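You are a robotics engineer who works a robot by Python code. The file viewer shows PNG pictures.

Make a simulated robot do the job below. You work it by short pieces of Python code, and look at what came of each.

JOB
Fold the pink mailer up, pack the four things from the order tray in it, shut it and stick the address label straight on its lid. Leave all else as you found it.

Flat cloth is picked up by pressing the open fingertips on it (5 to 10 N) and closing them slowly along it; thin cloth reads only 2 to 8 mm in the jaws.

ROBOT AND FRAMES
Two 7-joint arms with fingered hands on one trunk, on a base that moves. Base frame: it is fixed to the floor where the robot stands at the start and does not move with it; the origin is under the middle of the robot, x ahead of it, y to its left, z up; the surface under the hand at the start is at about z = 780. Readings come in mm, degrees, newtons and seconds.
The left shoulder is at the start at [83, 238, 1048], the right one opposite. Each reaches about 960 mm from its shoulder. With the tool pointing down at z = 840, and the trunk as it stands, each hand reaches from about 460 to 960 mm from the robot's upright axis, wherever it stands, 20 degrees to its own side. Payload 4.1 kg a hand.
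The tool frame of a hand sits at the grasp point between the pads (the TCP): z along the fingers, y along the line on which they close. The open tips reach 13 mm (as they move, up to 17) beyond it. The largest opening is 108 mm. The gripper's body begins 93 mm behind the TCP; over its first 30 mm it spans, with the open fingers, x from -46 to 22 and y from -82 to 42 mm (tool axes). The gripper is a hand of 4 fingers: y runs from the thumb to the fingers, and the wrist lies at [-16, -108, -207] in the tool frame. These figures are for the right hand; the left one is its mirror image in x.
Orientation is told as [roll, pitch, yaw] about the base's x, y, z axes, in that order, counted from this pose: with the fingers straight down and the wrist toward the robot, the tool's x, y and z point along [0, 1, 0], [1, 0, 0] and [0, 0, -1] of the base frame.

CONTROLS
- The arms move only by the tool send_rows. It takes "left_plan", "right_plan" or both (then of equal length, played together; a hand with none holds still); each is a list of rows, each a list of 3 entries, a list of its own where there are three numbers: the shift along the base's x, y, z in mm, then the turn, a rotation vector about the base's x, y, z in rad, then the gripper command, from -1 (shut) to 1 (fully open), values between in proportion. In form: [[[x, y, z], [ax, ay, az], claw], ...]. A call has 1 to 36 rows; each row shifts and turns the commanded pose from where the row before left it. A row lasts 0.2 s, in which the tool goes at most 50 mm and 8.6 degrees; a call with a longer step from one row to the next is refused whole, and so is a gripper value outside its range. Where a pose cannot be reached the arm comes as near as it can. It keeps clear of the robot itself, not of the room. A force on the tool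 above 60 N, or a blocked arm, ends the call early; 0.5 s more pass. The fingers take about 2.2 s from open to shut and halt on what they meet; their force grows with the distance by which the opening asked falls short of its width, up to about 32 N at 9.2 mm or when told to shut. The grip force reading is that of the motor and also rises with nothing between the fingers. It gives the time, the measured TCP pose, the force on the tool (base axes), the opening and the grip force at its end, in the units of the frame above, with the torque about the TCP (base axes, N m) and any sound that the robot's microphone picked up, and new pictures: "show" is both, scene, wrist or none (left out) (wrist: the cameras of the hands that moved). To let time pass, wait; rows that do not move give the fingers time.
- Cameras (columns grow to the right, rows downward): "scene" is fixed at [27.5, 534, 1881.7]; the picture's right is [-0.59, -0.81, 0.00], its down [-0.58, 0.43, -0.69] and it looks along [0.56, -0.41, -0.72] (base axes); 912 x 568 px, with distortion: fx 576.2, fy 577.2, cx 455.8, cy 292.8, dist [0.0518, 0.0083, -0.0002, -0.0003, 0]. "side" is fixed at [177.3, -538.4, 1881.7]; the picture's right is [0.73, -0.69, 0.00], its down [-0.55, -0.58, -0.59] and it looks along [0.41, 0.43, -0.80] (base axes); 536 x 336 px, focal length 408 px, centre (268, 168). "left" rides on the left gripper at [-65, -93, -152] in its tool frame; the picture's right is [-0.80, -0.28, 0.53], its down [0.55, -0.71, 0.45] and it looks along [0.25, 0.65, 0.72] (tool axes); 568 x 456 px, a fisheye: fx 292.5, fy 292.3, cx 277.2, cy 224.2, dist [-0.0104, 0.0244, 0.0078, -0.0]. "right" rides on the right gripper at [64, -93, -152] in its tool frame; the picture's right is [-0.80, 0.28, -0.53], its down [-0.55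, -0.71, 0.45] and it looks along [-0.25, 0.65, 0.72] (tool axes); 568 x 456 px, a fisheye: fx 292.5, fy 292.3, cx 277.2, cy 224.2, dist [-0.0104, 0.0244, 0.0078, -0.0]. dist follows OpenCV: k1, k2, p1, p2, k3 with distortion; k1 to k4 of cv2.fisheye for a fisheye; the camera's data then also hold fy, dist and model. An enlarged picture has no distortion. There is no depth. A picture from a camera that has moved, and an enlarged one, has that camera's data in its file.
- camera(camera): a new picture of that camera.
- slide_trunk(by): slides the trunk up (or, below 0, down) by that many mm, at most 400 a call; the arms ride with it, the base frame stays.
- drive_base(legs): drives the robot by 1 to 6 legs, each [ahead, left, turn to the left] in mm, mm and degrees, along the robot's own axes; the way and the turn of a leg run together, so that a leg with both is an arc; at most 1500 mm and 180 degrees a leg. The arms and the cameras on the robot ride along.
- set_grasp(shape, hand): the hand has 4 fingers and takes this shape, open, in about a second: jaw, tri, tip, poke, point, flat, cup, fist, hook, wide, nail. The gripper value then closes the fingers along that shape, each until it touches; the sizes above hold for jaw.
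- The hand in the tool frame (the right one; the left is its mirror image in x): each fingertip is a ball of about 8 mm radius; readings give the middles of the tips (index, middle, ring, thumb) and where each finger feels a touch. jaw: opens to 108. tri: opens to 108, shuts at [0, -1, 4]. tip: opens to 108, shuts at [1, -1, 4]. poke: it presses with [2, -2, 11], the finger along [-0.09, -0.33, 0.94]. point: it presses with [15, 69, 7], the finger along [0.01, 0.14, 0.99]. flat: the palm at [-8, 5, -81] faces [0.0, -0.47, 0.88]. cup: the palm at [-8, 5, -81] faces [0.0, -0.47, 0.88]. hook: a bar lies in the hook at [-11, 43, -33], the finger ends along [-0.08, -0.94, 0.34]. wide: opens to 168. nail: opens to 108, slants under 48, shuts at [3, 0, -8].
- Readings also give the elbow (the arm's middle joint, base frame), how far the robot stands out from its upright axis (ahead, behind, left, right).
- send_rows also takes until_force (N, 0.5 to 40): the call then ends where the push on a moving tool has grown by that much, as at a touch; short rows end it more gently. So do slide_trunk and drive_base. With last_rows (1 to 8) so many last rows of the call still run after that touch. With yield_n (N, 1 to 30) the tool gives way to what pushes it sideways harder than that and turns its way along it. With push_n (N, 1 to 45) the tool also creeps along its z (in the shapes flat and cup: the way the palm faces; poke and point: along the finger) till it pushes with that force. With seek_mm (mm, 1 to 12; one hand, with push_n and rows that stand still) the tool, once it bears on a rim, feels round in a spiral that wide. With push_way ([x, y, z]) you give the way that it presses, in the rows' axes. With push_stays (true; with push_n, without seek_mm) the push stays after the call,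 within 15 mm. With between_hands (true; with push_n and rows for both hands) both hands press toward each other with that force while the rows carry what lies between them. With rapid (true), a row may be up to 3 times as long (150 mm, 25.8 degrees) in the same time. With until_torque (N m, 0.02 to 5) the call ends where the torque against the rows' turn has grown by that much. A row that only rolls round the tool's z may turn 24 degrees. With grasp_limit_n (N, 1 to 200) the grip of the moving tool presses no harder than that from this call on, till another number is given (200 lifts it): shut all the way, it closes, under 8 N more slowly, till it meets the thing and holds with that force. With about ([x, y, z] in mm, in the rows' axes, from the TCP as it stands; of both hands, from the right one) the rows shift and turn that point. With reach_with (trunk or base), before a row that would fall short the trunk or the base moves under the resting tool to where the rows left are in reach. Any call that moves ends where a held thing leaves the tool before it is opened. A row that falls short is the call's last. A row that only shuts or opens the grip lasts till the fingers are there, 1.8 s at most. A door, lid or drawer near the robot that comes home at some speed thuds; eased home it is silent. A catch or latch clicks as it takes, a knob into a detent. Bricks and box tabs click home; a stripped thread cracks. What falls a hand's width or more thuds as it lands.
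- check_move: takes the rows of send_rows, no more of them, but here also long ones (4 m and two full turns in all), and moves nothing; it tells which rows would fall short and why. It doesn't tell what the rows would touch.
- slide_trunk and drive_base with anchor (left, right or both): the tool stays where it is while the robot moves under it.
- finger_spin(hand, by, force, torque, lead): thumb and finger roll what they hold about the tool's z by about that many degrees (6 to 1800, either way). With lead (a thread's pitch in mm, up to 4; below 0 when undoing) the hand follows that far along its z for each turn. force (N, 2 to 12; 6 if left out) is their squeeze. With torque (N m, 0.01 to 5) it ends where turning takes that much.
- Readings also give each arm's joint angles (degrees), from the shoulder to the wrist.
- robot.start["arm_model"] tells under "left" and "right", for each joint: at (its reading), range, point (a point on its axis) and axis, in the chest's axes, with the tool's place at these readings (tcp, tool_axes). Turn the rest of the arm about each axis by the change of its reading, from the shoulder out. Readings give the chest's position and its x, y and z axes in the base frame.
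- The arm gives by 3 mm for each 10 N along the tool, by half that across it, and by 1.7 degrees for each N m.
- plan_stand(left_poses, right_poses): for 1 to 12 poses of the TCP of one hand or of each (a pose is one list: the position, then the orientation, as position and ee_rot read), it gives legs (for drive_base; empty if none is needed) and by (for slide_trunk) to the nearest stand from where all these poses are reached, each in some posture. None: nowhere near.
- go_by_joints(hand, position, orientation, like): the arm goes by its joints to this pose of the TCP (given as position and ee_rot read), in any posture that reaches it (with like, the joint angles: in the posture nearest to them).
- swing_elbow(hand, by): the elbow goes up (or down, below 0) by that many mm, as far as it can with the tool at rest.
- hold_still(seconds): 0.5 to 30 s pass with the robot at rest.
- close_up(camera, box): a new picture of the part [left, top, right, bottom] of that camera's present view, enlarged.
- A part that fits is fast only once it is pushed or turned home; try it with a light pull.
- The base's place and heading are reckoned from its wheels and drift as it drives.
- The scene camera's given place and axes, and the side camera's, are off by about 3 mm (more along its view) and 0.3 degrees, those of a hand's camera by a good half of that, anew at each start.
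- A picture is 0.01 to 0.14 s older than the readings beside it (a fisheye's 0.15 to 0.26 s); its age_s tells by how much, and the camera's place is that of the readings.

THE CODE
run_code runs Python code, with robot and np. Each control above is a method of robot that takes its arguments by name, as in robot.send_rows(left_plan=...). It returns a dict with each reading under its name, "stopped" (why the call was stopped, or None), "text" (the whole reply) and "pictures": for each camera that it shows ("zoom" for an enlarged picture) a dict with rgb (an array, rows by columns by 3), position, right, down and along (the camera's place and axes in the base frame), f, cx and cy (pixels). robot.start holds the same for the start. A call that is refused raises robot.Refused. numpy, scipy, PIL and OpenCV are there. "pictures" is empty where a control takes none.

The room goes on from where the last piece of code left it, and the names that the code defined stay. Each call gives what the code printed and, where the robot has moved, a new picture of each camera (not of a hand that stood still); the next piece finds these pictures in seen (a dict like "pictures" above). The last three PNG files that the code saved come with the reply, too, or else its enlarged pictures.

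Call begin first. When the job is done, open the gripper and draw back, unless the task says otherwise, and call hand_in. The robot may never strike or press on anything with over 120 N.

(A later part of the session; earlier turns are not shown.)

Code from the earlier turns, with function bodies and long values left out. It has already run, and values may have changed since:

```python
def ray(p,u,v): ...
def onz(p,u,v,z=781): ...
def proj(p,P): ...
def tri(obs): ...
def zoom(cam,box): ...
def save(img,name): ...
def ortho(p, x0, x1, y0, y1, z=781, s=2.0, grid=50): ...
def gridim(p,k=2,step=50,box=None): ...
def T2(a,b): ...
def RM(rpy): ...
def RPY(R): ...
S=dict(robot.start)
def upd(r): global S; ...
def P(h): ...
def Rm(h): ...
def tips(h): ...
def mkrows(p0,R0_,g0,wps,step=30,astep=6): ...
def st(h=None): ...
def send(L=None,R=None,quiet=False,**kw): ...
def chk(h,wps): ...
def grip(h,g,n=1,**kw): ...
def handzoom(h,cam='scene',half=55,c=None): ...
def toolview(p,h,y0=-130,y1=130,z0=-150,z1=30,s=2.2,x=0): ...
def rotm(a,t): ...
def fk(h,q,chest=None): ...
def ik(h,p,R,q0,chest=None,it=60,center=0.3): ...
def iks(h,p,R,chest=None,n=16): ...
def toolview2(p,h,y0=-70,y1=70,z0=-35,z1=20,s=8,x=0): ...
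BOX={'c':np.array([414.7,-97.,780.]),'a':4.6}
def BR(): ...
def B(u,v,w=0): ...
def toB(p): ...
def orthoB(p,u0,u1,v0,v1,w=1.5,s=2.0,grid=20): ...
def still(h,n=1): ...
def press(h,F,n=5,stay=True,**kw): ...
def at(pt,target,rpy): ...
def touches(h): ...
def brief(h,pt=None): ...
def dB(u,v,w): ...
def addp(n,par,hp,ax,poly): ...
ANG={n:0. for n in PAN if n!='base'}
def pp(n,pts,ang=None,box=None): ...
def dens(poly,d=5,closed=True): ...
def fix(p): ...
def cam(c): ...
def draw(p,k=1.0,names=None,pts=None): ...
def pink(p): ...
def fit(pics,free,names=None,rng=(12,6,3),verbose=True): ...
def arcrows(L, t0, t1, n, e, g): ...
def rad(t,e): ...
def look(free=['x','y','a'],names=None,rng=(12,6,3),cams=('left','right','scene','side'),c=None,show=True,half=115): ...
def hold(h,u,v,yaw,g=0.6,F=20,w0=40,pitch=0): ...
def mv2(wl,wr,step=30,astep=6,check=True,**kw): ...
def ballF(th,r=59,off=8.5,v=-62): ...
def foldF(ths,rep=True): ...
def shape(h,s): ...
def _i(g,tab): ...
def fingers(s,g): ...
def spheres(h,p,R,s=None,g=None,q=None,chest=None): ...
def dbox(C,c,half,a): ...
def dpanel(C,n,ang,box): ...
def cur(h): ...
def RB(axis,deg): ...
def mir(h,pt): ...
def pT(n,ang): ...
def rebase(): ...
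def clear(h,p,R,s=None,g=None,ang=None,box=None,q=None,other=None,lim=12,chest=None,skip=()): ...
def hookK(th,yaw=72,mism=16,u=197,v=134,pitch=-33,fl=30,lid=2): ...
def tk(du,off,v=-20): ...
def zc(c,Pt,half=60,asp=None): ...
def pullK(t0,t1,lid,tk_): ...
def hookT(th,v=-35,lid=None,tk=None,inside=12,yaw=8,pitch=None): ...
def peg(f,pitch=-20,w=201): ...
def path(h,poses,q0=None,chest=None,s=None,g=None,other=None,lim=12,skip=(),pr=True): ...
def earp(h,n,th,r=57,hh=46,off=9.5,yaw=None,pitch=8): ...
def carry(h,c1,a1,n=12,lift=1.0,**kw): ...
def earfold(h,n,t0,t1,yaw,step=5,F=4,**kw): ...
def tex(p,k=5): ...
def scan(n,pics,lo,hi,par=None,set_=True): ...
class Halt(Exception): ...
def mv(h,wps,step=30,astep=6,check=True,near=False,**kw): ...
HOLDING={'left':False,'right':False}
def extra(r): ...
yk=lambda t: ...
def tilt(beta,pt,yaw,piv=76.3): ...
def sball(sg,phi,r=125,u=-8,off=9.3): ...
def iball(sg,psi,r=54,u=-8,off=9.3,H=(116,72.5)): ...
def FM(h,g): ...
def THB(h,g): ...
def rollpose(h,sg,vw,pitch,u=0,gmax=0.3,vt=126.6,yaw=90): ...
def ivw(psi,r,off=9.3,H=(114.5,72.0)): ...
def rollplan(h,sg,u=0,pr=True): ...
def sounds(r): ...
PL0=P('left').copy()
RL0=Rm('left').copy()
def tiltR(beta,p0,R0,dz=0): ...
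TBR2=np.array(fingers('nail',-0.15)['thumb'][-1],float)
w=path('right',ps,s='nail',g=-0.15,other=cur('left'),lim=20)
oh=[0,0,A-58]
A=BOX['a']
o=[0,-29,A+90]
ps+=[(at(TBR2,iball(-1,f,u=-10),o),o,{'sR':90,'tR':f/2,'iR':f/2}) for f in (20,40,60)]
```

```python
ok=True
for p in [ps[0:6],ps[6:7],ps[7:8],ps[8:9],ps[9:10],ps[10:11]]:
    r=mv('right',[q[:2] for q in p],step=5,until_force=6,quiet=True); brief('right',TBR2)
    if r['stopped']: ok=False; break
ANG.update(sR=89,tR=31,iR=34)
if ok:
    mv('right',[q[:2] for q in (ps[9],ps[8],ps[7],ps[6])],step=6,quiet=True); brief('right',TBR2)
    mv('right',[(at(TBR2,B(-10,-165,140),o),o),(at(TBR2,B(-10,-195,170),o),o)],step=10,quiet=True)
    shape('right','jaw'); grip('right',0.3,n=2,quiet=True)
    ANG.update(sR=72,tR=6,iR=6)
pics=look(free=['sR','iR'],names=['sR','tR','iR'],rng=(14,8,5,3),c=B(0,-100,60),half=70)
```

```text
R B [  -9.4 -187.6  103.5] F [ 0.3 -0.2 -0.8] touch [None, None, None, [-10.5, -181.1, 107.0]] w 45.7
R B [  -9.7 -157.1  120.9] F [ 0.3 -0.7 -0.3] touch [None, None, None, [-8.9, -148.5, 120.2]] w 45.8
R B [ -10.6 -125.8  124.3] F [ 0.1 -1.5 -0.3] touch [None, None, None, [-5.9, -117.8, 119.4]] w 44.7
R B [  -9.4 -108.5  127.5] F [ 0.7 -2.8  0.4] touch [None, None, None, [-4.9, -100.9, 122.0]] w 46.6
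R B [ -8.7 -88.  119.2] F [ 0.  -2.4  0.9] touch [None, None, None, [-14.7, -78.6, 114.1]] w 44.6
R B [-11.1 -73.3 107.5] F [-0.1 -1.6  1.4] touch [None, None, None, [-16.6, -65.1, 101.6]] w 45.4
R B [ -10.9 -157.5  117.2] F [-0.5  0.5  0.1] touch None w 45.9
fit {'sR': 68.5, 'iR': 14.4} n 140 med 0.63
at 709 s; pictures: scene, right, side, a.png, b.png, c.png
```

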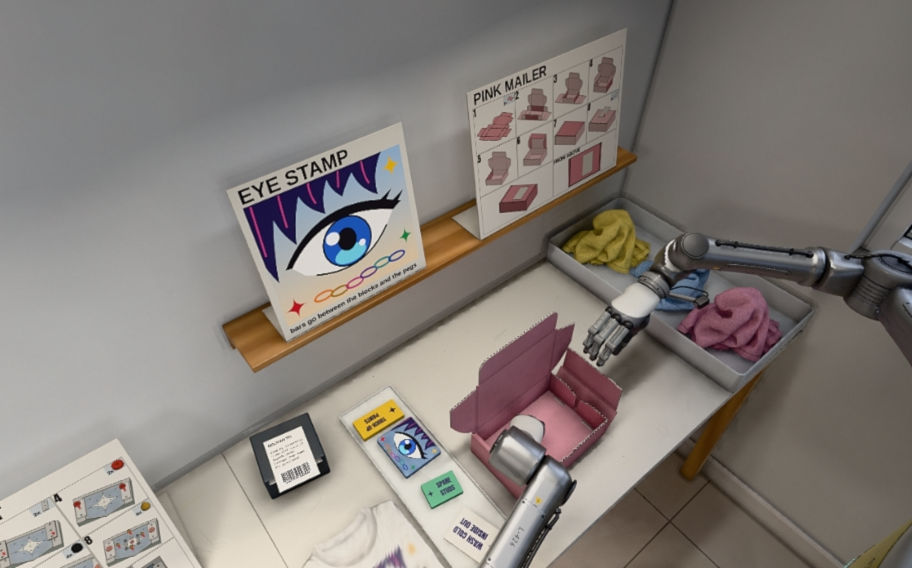

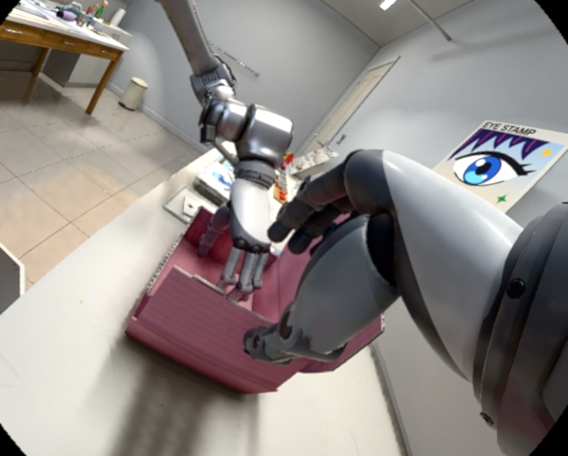

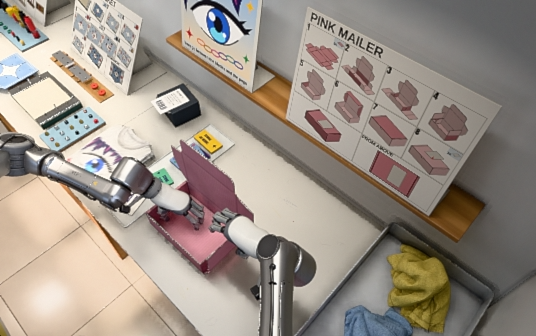

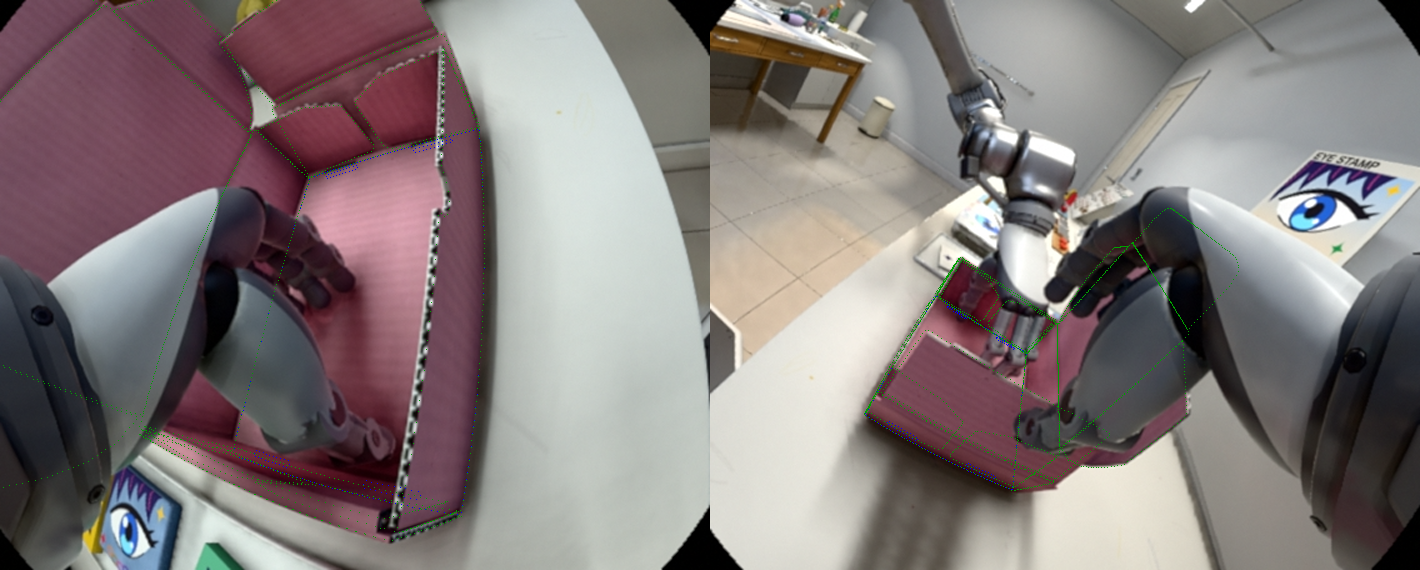

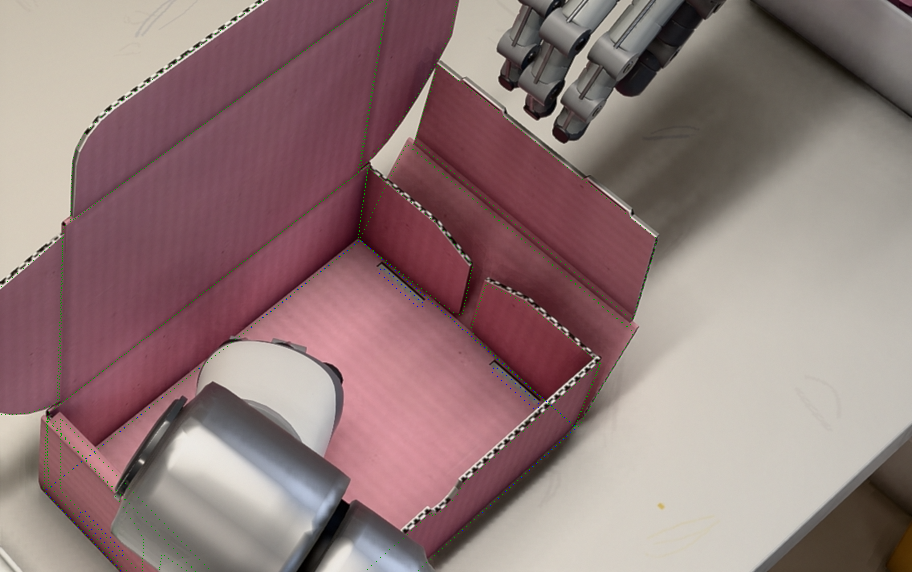

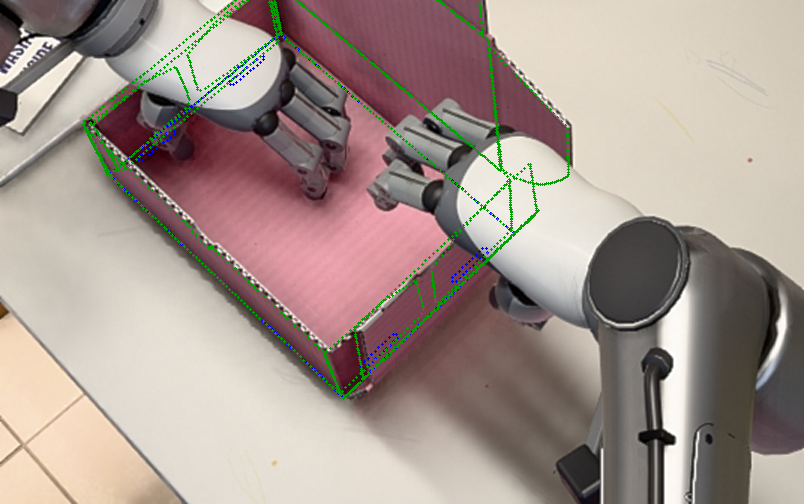

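```python
RP=rollplan('right',-1,u=0)
p0=RP[0][0]
mv('right',[(p0[0]+dB(0,-20,40),p0[1],0.3),p0],quiet=True,step=15)
seq=[x[0] for x in RP[1:7]]+[rollpose('right',-1,vw,pt,0,vt=128.0)[0] for vw,pt in [(ivw(105,50),-21),(ivw(120,50),-17),(ivw(135,50),-13),(ivw(150,49),-8),(ivw(160,48,H=(113,71.5)),-3)]]
for ps_ in seq:
    r=mv('right',[ps_],step=4,astep=2,until_force=8,quiet=True,grasp_limit_n=14); brief('right',FM('right',ps_[2]))
    if r['stopped']: break
ANG.update(sR=90,tR=105,iR=55)
pics=look(free=None,c=B(0,-80,50),half=50)
```

```text
[176 130] -45 g 0.3 thumb [  -5.1 -238.2   70.7] | 0 OK  27 [ 31  34  -8  79 118 -87 -73] wrist/cloth:-10
[152 126] -45 g 0.3 thumb [  -5.1 -214.2   66.7] | 0 OK  30 [ 31  33  -9  81 117 -85 -72] wrist/cloth:-9 mid2/iR:-3 indexT/iR:-2 ringT/iR:0
[126 124] -43 g 0.3 thumb [  -5.1 -190.2   66.9] | 0 OK  33 [ 31  32 -11  85 114 -82 -69] mid2/iR:-2 indexT/iR:-0 ringT/iR:3
[101. 124.] -40 g 0.3 thumb [  -5.1 -167.6   70.3] | 0 OK  37 [ 32  32 -15  88 112 -78 -66] midT/iR:-3 indexT/iR:-3 ringT/iR:1
[ 80. 113.] -35 g 0.3 thumb [  -5.1 -151.4   65.6] | 0 OK  41 [ 34  34 -21  91 108 -74 -63] indexT/iR:-3 midT/iR:-3 ringT/iR:1
[69. 99.] -30 g 0.07 thumb [  -5.8 -133.7   63.4] | 0 OK  45 [ 36  35 -27  93 106 -70 -59] indexT/iR:-3 midT/iR:-3 ringT/iR:2
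[64. 81.] -25 g -0.0 thumb [  -6.  -127.8   53.5] | 0 OK  48 [ 39  37 -34  95 103 -66 -57] indexT/iR:-3 midT/iR:-3 ringT/iR:2 thumbT/sR:2 thumbT/eFR:4
[64. 68.] -21 g -0.07 thumb [  -6.3 -126.3   46.2] | 0 OK  48 [ 41  39 -39  95 102 -64 -55] indexT/iR:-3 midT/iR:-3 thumbT/sR:0 ringT/iR:1 thumbT/eFR:2 thumbT/eKR:6
[67. 56.] -17 g -0.17 thumb [  -6.8 -126.2   39.7] | 0 OK  48 [ 44  41 -44  96 100 -62 -53] indexT/iR:-3 midT/iR:-3 thumbT/sR:0 ringT/iR:1 thumbT/eFR:2 thumbT/eKR:6
[74. 45.] -13 g -0.31 thumb [  -7.5 -126.3   34.6] | 0 OK  47 [ 47  42 -49  96  98 -60 -50] indexT/iR:-3 midT/iR:-3 ringT/iR:0 thumbT/sR:0 thumbT/eFR:2
[83. 37.] -9 g -0.5 thumb [  -8.5 -126.2   32.1] | 0 OK  46 [ 49  43 -54  97  97 -59 -47] indexT/iR:-3 midT/iR:-3 ringT/iR:-1 thumbT/sR:0 thumbT/eFR:2
[90. 32.] -5 g -0.63 thumb [  -9.2 -126.3   30.4] | 0 OK  46 [ 52  44 -58  98  95 -58 -44] indexT/iR:-2 midT/iR:-2 ringT/iR:-0 thumbT/sR:0 thumbT/eFR:2
R B [  -0.9 -152.   126.7] F [ 0.1 -0.1 -0.1] touch None w 71.8
R B [   0.8 -126.7  124.9] F [0.5 0.9 0. ] touch None w 70.9
R B [   0.3 -100.   122.5] F [ 0.9  0.3 -0.6] touch [[-18.1, -93.5, 118.9], None, None, None] w 71.2
R B [  1.1 -79.6 114.3] F [ 0.3 -2.   1.3] touch [None, [4.0, -75.9, 106.9], None, None] w 71.2
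R B [ -0.6 -70.7  99.9] F [ 0.4 -1.7  1.8] touch [None, [1.8, -69.2, 90.8], None, None] w 57.3
R B [  0.2 -61.5  79.8] F [ 0.3 -1.3  2.5] touch [None, [-1.0, -59.3, 72.3], None, [-7.2, -119.1, 52.2]] w 54.6
R B [  0.6 -64.7  67.8] F [1.1 0.3 2.2] touch [None, [-2.3, -62.6, 59.6], None, None] w 52.7
R B [ -1.  -67.4  57. ] F [ 0.2 -2.7  3.2] touch [[-19.3, -72.8, 51.5], [-3.6, -67.6, 49.5], None, [-9.1, -119.8, 41.7]] w 46.4
R B [ -1.4 -71.5  43.4] F [-0.6 -3.2  5.5] touch [[-20.5, -77.4, 39.1], None, [15.3, -79.8, 42.6], [-8.6, -119.4, 33.7]] w 43.3
R B [  1.6 -82.9  31.6] F [-1.1 -5.1  2. ] touch [[-17.3, -90.1, 29.2], [1.5, -91.1, 30.1], None, [-7.9, -118.7, 28.6]] w 31.4
R B [ -0.  -87.8  29.8] F [ 2.4 -1.6  0.4] touch [[-18.1, -95.6, 28.8], [-0.2, -95.6, 29.2], [16.9, -96.2, 32.3], [-9.3, -119.4, 29.2]] w 24.0
at 727 s; pictures: scene, right, side, a.png, b.png, c.png
```

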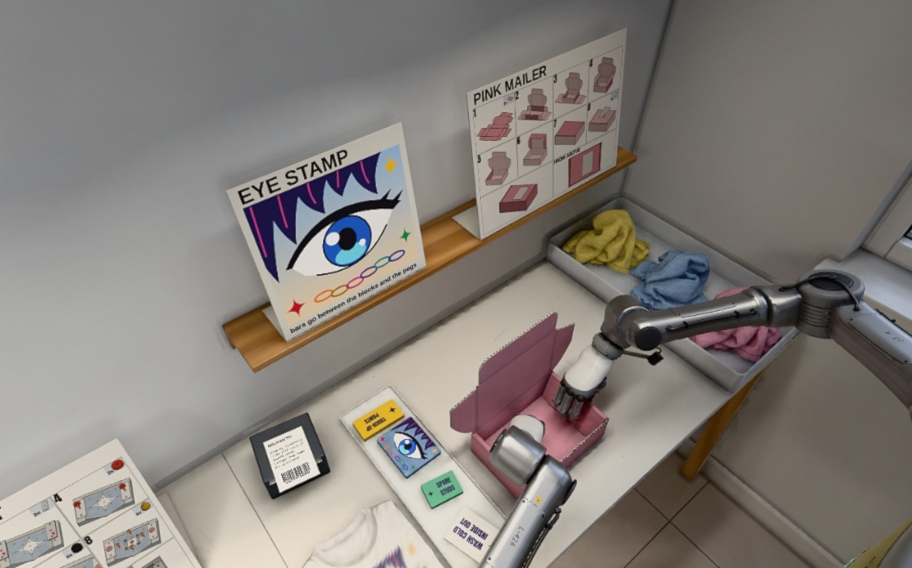

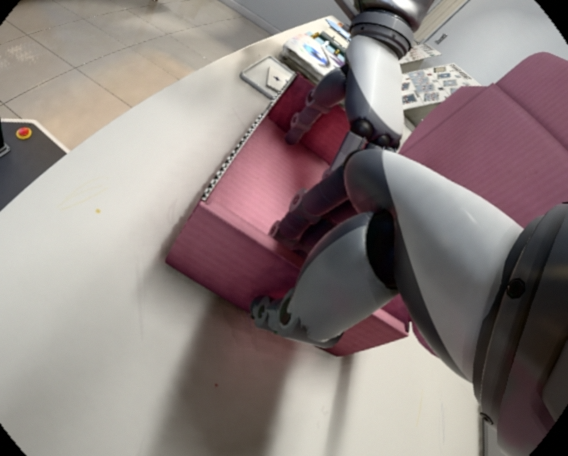

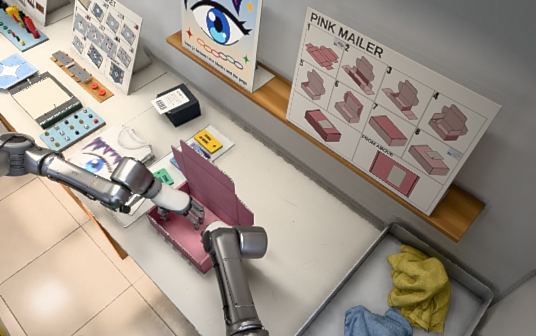

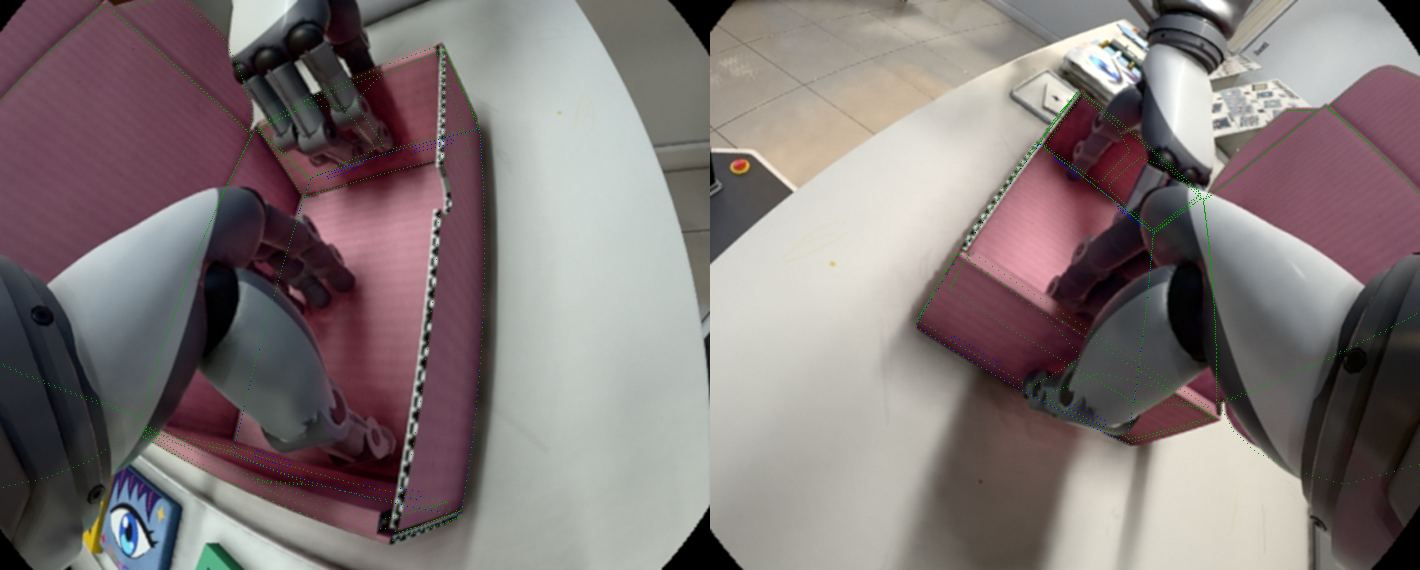

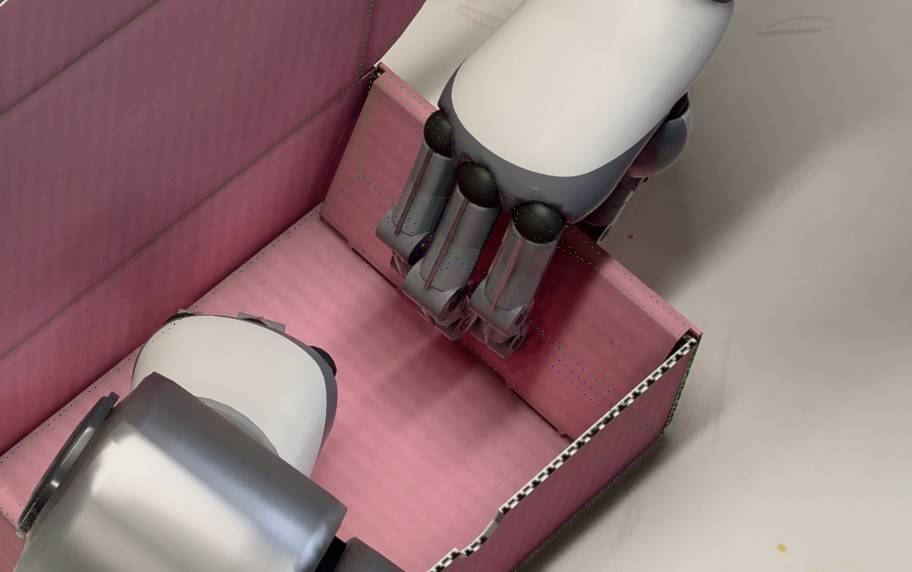

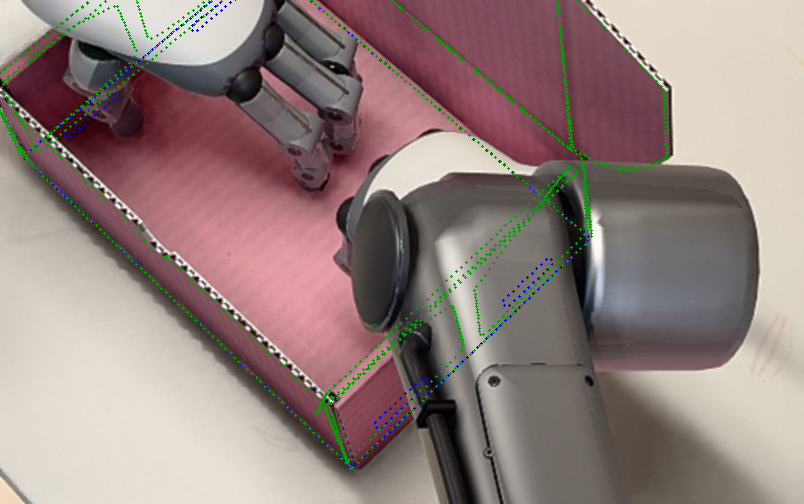

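```python
HOLDING['right']=True
r=send(R=[[dB(0,-0.8,0.2),[0,0,0],-1]]*3,quiet=True,grasp_limit_n=28); brief('right'); print(sounds(r))
for k in range(9):
    F=np.array(S['right_contact_force'])@BR()
    dv=float(np.clip(-(6-F[1])*0.15,-1.5,1.0)); dz=float(np.clip((F[2]+1)*0.25,-0.5,1.5))
    rv=(np.array(dB(1,0,0))*np.radians(1.0)).tolist()
    r=send(R=[[dB(0,dv/2,dz/2),rv,-1],[dB(0,dv/2,dz/2),rv,-1],[[0,0,0],[0,0,0],-1]],quiet=True,grasp_limit_n=30,about=(B(-9,-119.5,29)-P('right')).tolist()); brief('right'); print(S['right_wrist_torque'],S['right_grip_force'],sounds(r))
    if r['stopped'] or S['right_gripper_width']<9 or S['right_contact_force'][2]<-7: break
p1=zc('left',B(40,-108,5),28); p2=zc('scene',B(0,-105,10),25)
save(p1['rgb'],'a.png'); save(p2['rgb'],'b.png'); print(S['right_ee_rot'])
```

```text
R B [ -11.1 -109.4   34.2] F [ 2.6 -1.8  0.6] touch [[-19.6, -97.4, 30.4], [-1.4, -98.3, 30.9], [16.5, -97.9, 34.3], [-11.7, -120.5, 30.3]] w 19.4
[]
R B [ -10.1 -111.5   32.7] F [ 2.2 -1.5 -1.2] touch [[-18.0, -100.0, 29.6], [-0.5, -100.0, 29.3], [16.3, -101.3, 32.4], [-9.8, -121.4, 29.9]] w 17.6
[0.03, 0.0, 0.07] 30.3 []
R B [ -11.4 -111.8   32.9] F [ 2.2 -3.9 -3.8] touch [[-18.4, -104.1, 30.6], [-2.8, -103.6, 31.1], [15.5, -103.5, 35.7], [-11.4, -120.1, 29.9]] w 15.9
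[-0.01, -0.02, 0.11] 29.8 []
R B [ -10.8 -114.9   32.6] F [ 1.9 -3.3 -2.4] touch [[-19.8, -110.0, 32.4], [-1.9, -110.6, 31.0], [16.6, -109.6, 34.2], [-11.3, -117.9, 30.3]] w 10.5
[-0.08, -0.03, 0.04] 30.0 []
R B [ -11.1 -115.    32.7] F [ 0.6 -1.9 -4.2] touch [[-18.0, -109.8, 31.2], [-1.7, -110.0, 32.4], [16.3, -109.2, 35.5], [-12.3, -118.8, 30.1]] w 10.3
[-0.1, 0.01, 0.09] 29.8 []
R B [  -9.6 -115.7   33.4] F [ 1.6  1.1 -0.6] touch [[-18.1, -108.9, 32.6], [-0.3, -108.7, 33.2], [17.2, -110.4, 37.1], [-10.4, -118.4, 30.6]] w 9.0
[-0.09, 0.02, 0.06] 30.1 []
R B [ -10.7 -116.5   32.8] F [ 2.6  2.8 -3.4] touch [[-19.4, -110.4, 32.4], [-1.6, -110.0, 32.5], [16.1, -111.0, 36.2], [-11.8, -119.0, 28.6]] w 8.9
[-0.16, 0.02, 0.12] 30.0 []
[-0.1, -14.9, 94.5]
at 736 s; pictures: scene, right, side, a.png, b.png
```

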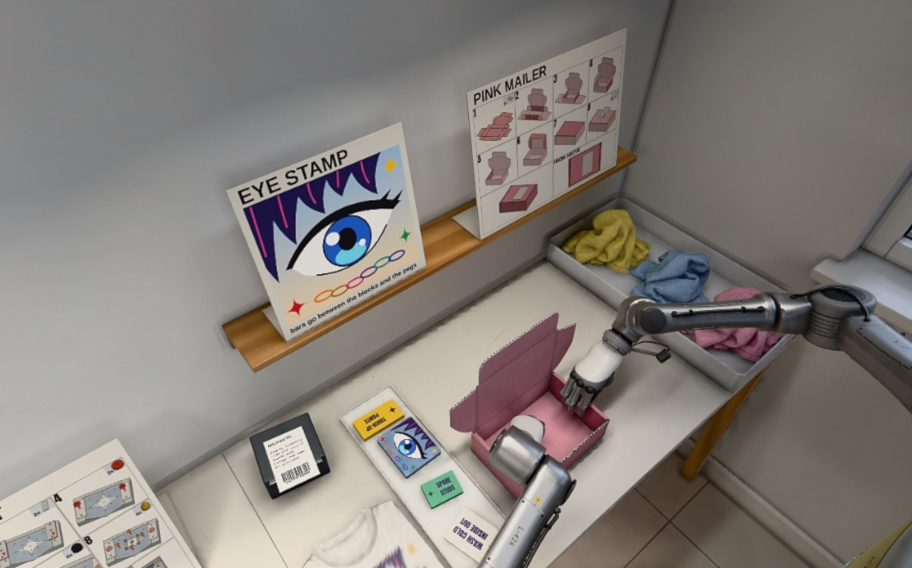

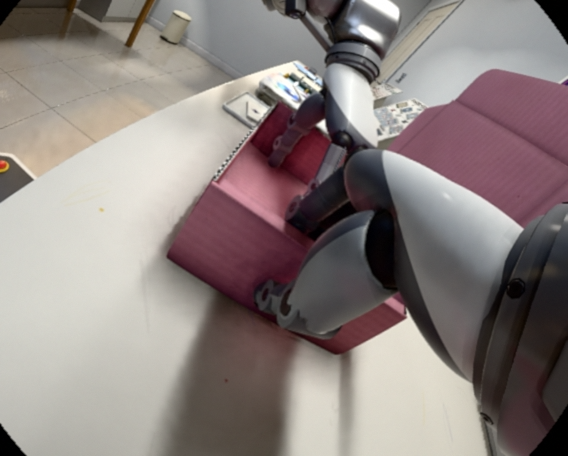

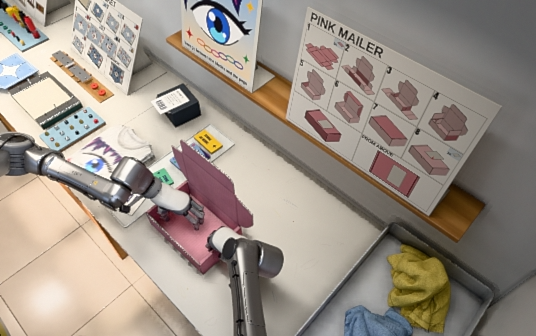

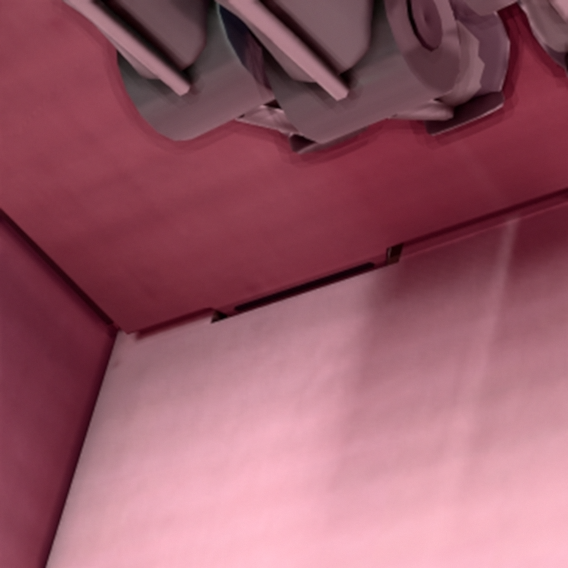

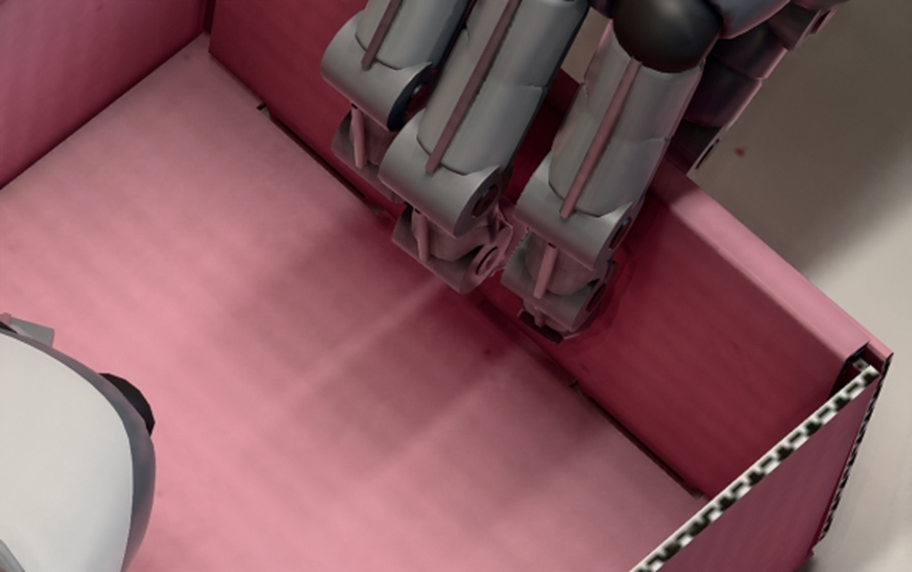

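```python
for k in range(4):
    rv=(np.array(dB(1,0,0))*np.radians(-1.5)).tolist()
    r=send(R=[[dB(0,0.0,-0.4),rv,-1],[dB(0,0.0,-0.4),rv,-1],[[0,0,0],[0,0,0],-1]],quiet=True,grasp_limit_n=200,about=(B(-9,-119.5,29)-P('right')).tolist()); brief('right'); print(S['right_grip_force'],sounds(r))
    if r['stopped'] or S['right_contact_force'][2]>10 or sounds(r): break
HOLDING['right']=False
for g in (-0.87,-0.8,-0.72,-0.6):
    r=grip('right',g,n=3,quiet=True); brief('right'); print(S['right_grip_force'],sounds(r))
p1=zc('left',B(40,-108,5),28); p2=zc('scene',B(0,-105,10),25)
save(p1['rgb'],'a.png'); save(p2['rgb'],'b.png')
```

```text
R B [ -10.9 -116.5   33. ] F [ 1.7  2.3 -2.1] touch [[-20.1, -109.7, 31.1], [-2.2, -109.5, 32.1], [16.7, -111.2, 35.8], [-11.8, -119.7, 29.1]] w 8.0
32.1 []
R B [ -10.9 -116.1   33. ] F [0.3 3.4 0. ] touch [[-20.5, -111.0, 30.8], [-0.7, -110.8, 32.4], [16.4, -111.3, 36.5], [-11.5, -118.8, 30.7]] w 8.1
32.3 []
R B [ -10.7 -115.1   32.3] F [-0.4  3.3  0.5] touch [[-19.6, -109.9, 30.3], [0.6, -110.2, 30.7], [16.9, -109.5, 33.7], [-11.4, -118.9, 29.6]] w 8.0
31.7 []
R B [ -10.5 -114.8   32.2] F [-2.6  1.9  0. ] touch [[-19.9, -110.0, 29.1], [0.4, -109.8, 30.5], [16.5, -109.6, 32.9], [-11.7, -119.5, 30.2]] w 7.7
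32.4 []
R B [ -10.2 -115.1   32.7] F [-1.6  1.8  1. ] touch [[-19.0, -109.5, 28.7], [1.0, -109.7, 30.1], [18.1, -109.8, 34.0], [-10.4, -118.6, 29.6]] w 9.2
8.4 ['heard: click, click']
R B [ -10.4 -116.1   30.3] F [-0.1  1.6 -0.7] touch [[-19.5, -109.5, 27.1], None, None, None] w 9.9
0.0 []
R B [ -10.4 -116.5   30.2] F [-0.3 -0.2 -0.1] touch None w 12.2
0.0 []
R B [ -10.4 -116.6   30.2] F [ 0.2  0.2 -0.2] touch None w 20.7
0.0 []
at 746 s; pictures: scene, right, side, a.png, b.png
```

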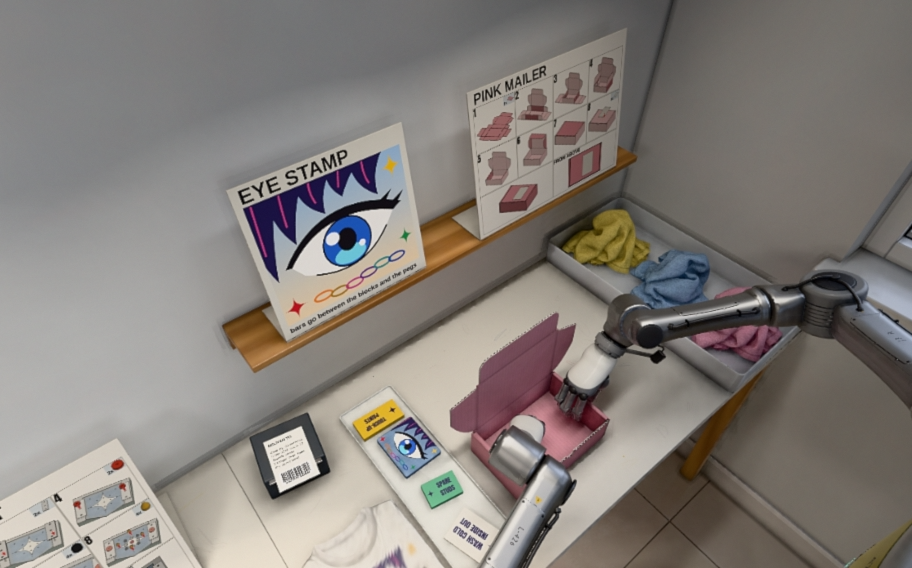

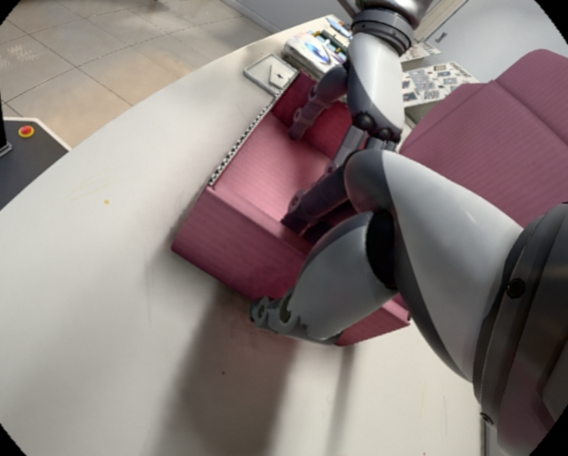

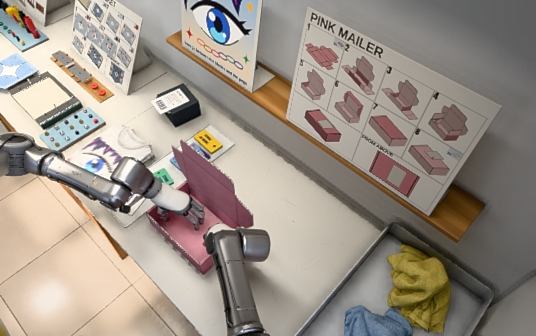

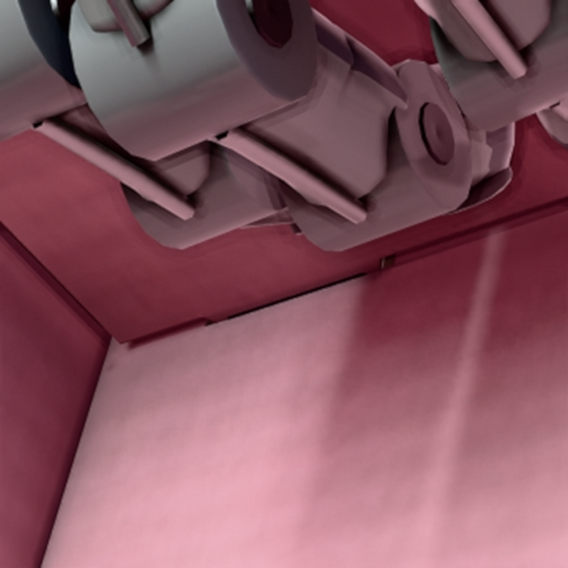

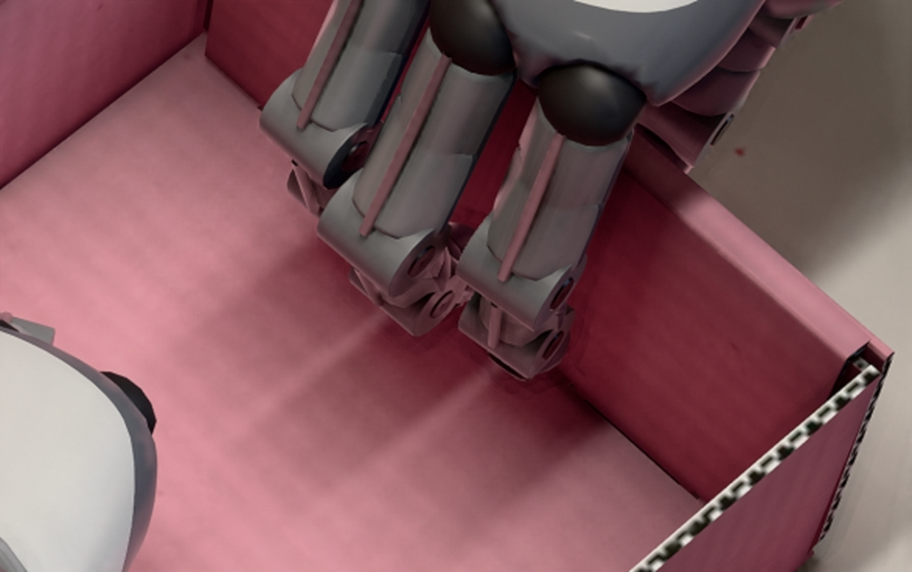

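```python
ANG.update(sR=90,tR=92,iR=88)
mv('left',[(P('left')+[0,0,25],None)],step=8,quiet=True); mv('left',[(B(-20,60,130),None),(B(-50,150,190),[0,0,A-45])],quiet=True); brief('left')
mv('right',[(B(-9,-115,43),[0,0,A+90],-0.6)],step=4,until_force=4,quiet=True)
r=grip('right',-1,n=2,grasp_limit_n=12,quiet=True); HOLDING['right']=True; brief('right'); print(sounds(r))
carry('right',(418,-65),3.6,n=12,lift=1.0,until_force=8)
grip('right',-0.6,n=3,grasp_limit_n=200,quiet=True); HOLDING['right']=False
mv('right',[(P('right')+[0,0,70],None)],step=12,quiet=True)
mv('right',[(B(-50,-190,170),[0,0,A+55])],quiet=True)
pics=look(free=['x','y','a','F','K','lid'],rng=(20,10,5,3))
print(BOX,ANG)
```

```text
L B [-50.  150.2 188.1] F [-0.   0.8  0.1] touch None w 79.7
R B [  -9.7 -114.9   43.5] F [ 0.8 -1.5  0. ] touch [[-18.8, -111.6, 38.8], [-0.0, -111.7, 39.9], [18.2, -113.4, 42.5], [-10.3, -121.9, 40.8]] w 5.3
[]
R B [  -9.2 -114.3   43.6] F [ 0.7 -0.6  2.6] touch [[-19.0, -110.1, 38.9], [0.9, -110.8, 39.1], [17.6, -112.5, 43.4], [-9.2, -119.4, 40.7]] w 3.3
fit {'x': 422.8, 'y': -68.2, 'a': 1.5, 'F': 87.8, 'K': 88.4, 'lid': 0.7} n 659 med 0.62
{'c': array([422.8, -68.2, 780. ]), 'a': np.float64(1.5051166934516753)} {'F': np.float64(87.82251110924781), 'K': np.float64(88.41117234627548), 'lid': np.float64(0.7285550805874984), 'tuck': 0, 'eFL': 88.5, 'eKL': 87.5, 'sL': 90, 'tL': 92, 'iL': 88, 'fL': np.float64(-6.817555957895915), 'eFR': 89.5, 'eKR': 87.5, 'sR': 90, 'tR': 92, 'iR': 88, 'fR': np.float64(-0.38236384353742264), 'bp': 0.0, 'br': 0.0, 'bz': 0.0, 'bu': 0.0, 'bv': 0.0, 'by': 0.0}
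at 763 s; pictures: scene, right, left, side, a.png, b.png, c.png
```

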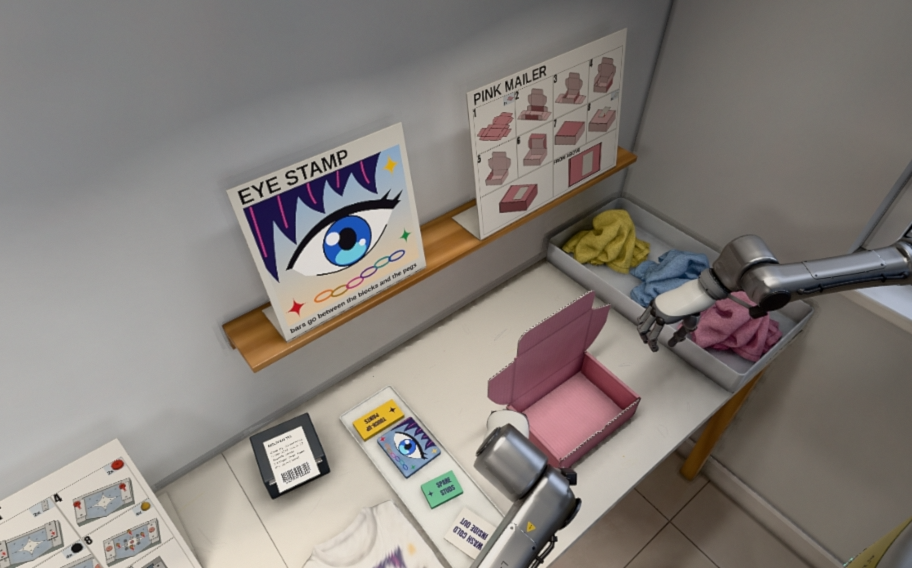

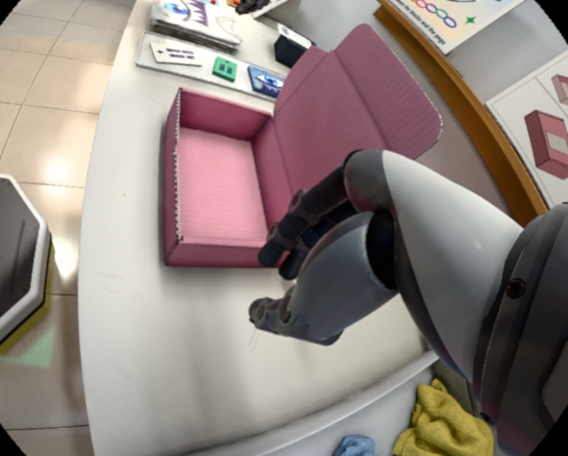

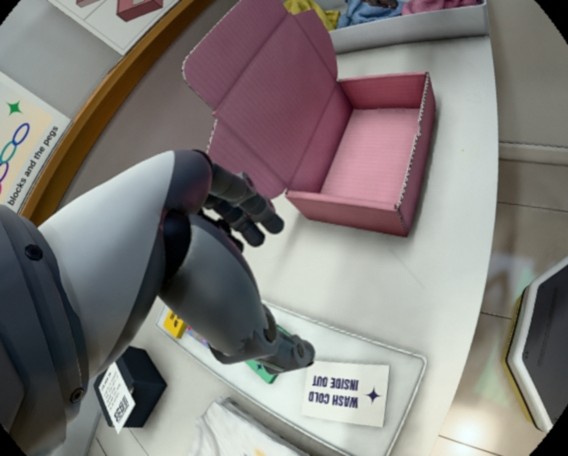

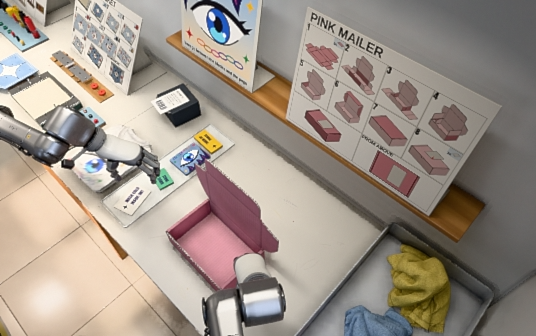

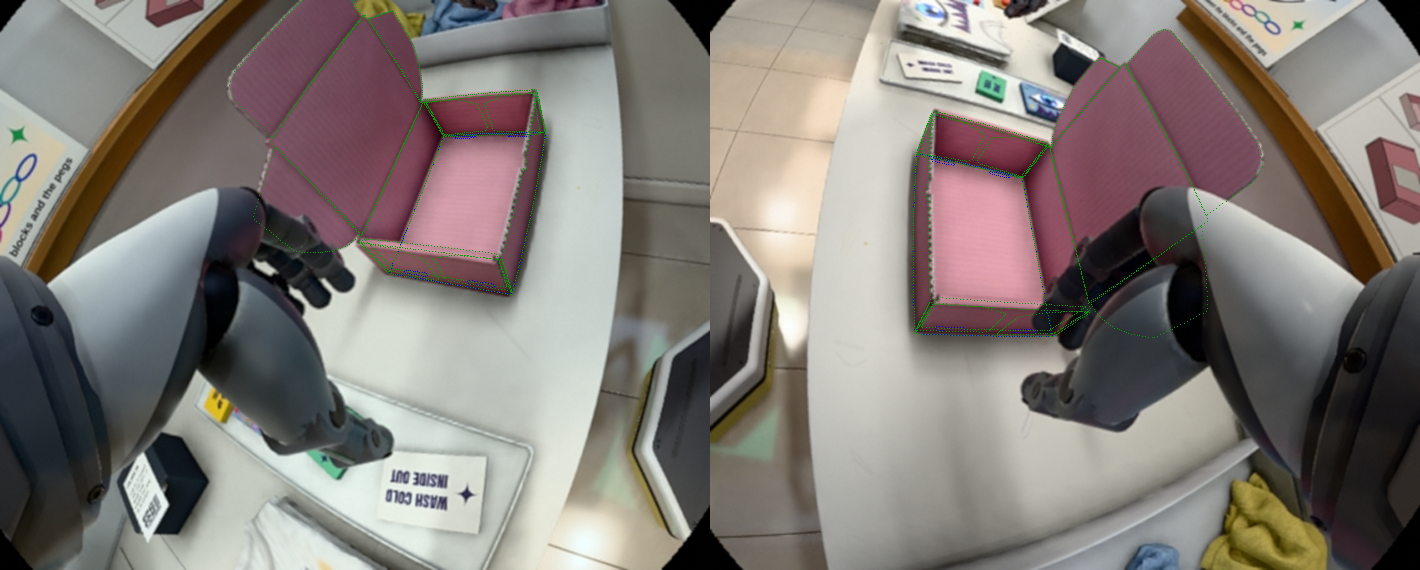

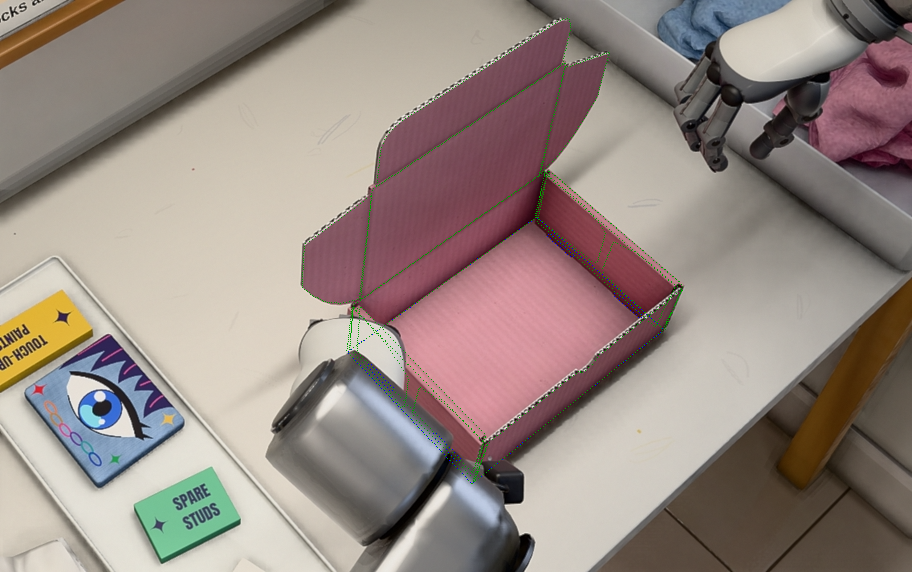

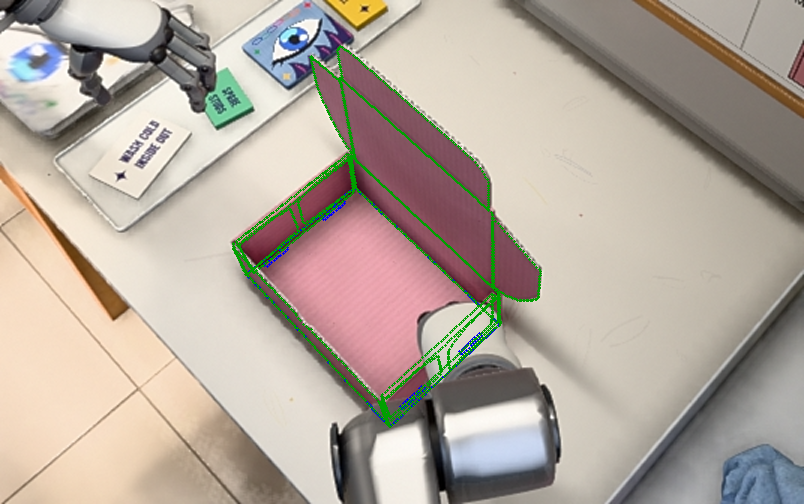

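```python
o=[0,0,0]
path('left',[([380,250,960],o),([400,350,900],o)],s='jaw',g=0.5,lim=25)
mv('left',[([380,250,970],o),([400,350,915],o)],quiet=True)
L1=cam('left'); save(gridim(L1,k=2),'a.png')
Z1=zc('left',[560,250,790],90); save(Z1['rgb'],'b.png')
Z2=zc('left',[380,245,785],110); save(Z2['rgb'],'c.png')
```

```text
0 OK  6 [ 53  74 -63 137  41 -76  81] 
1 OK  17 [ 40  80 -60 127  37 -58  71]
at 765 s; pictures: scene, left, side, a.png, b.png, c.png
```

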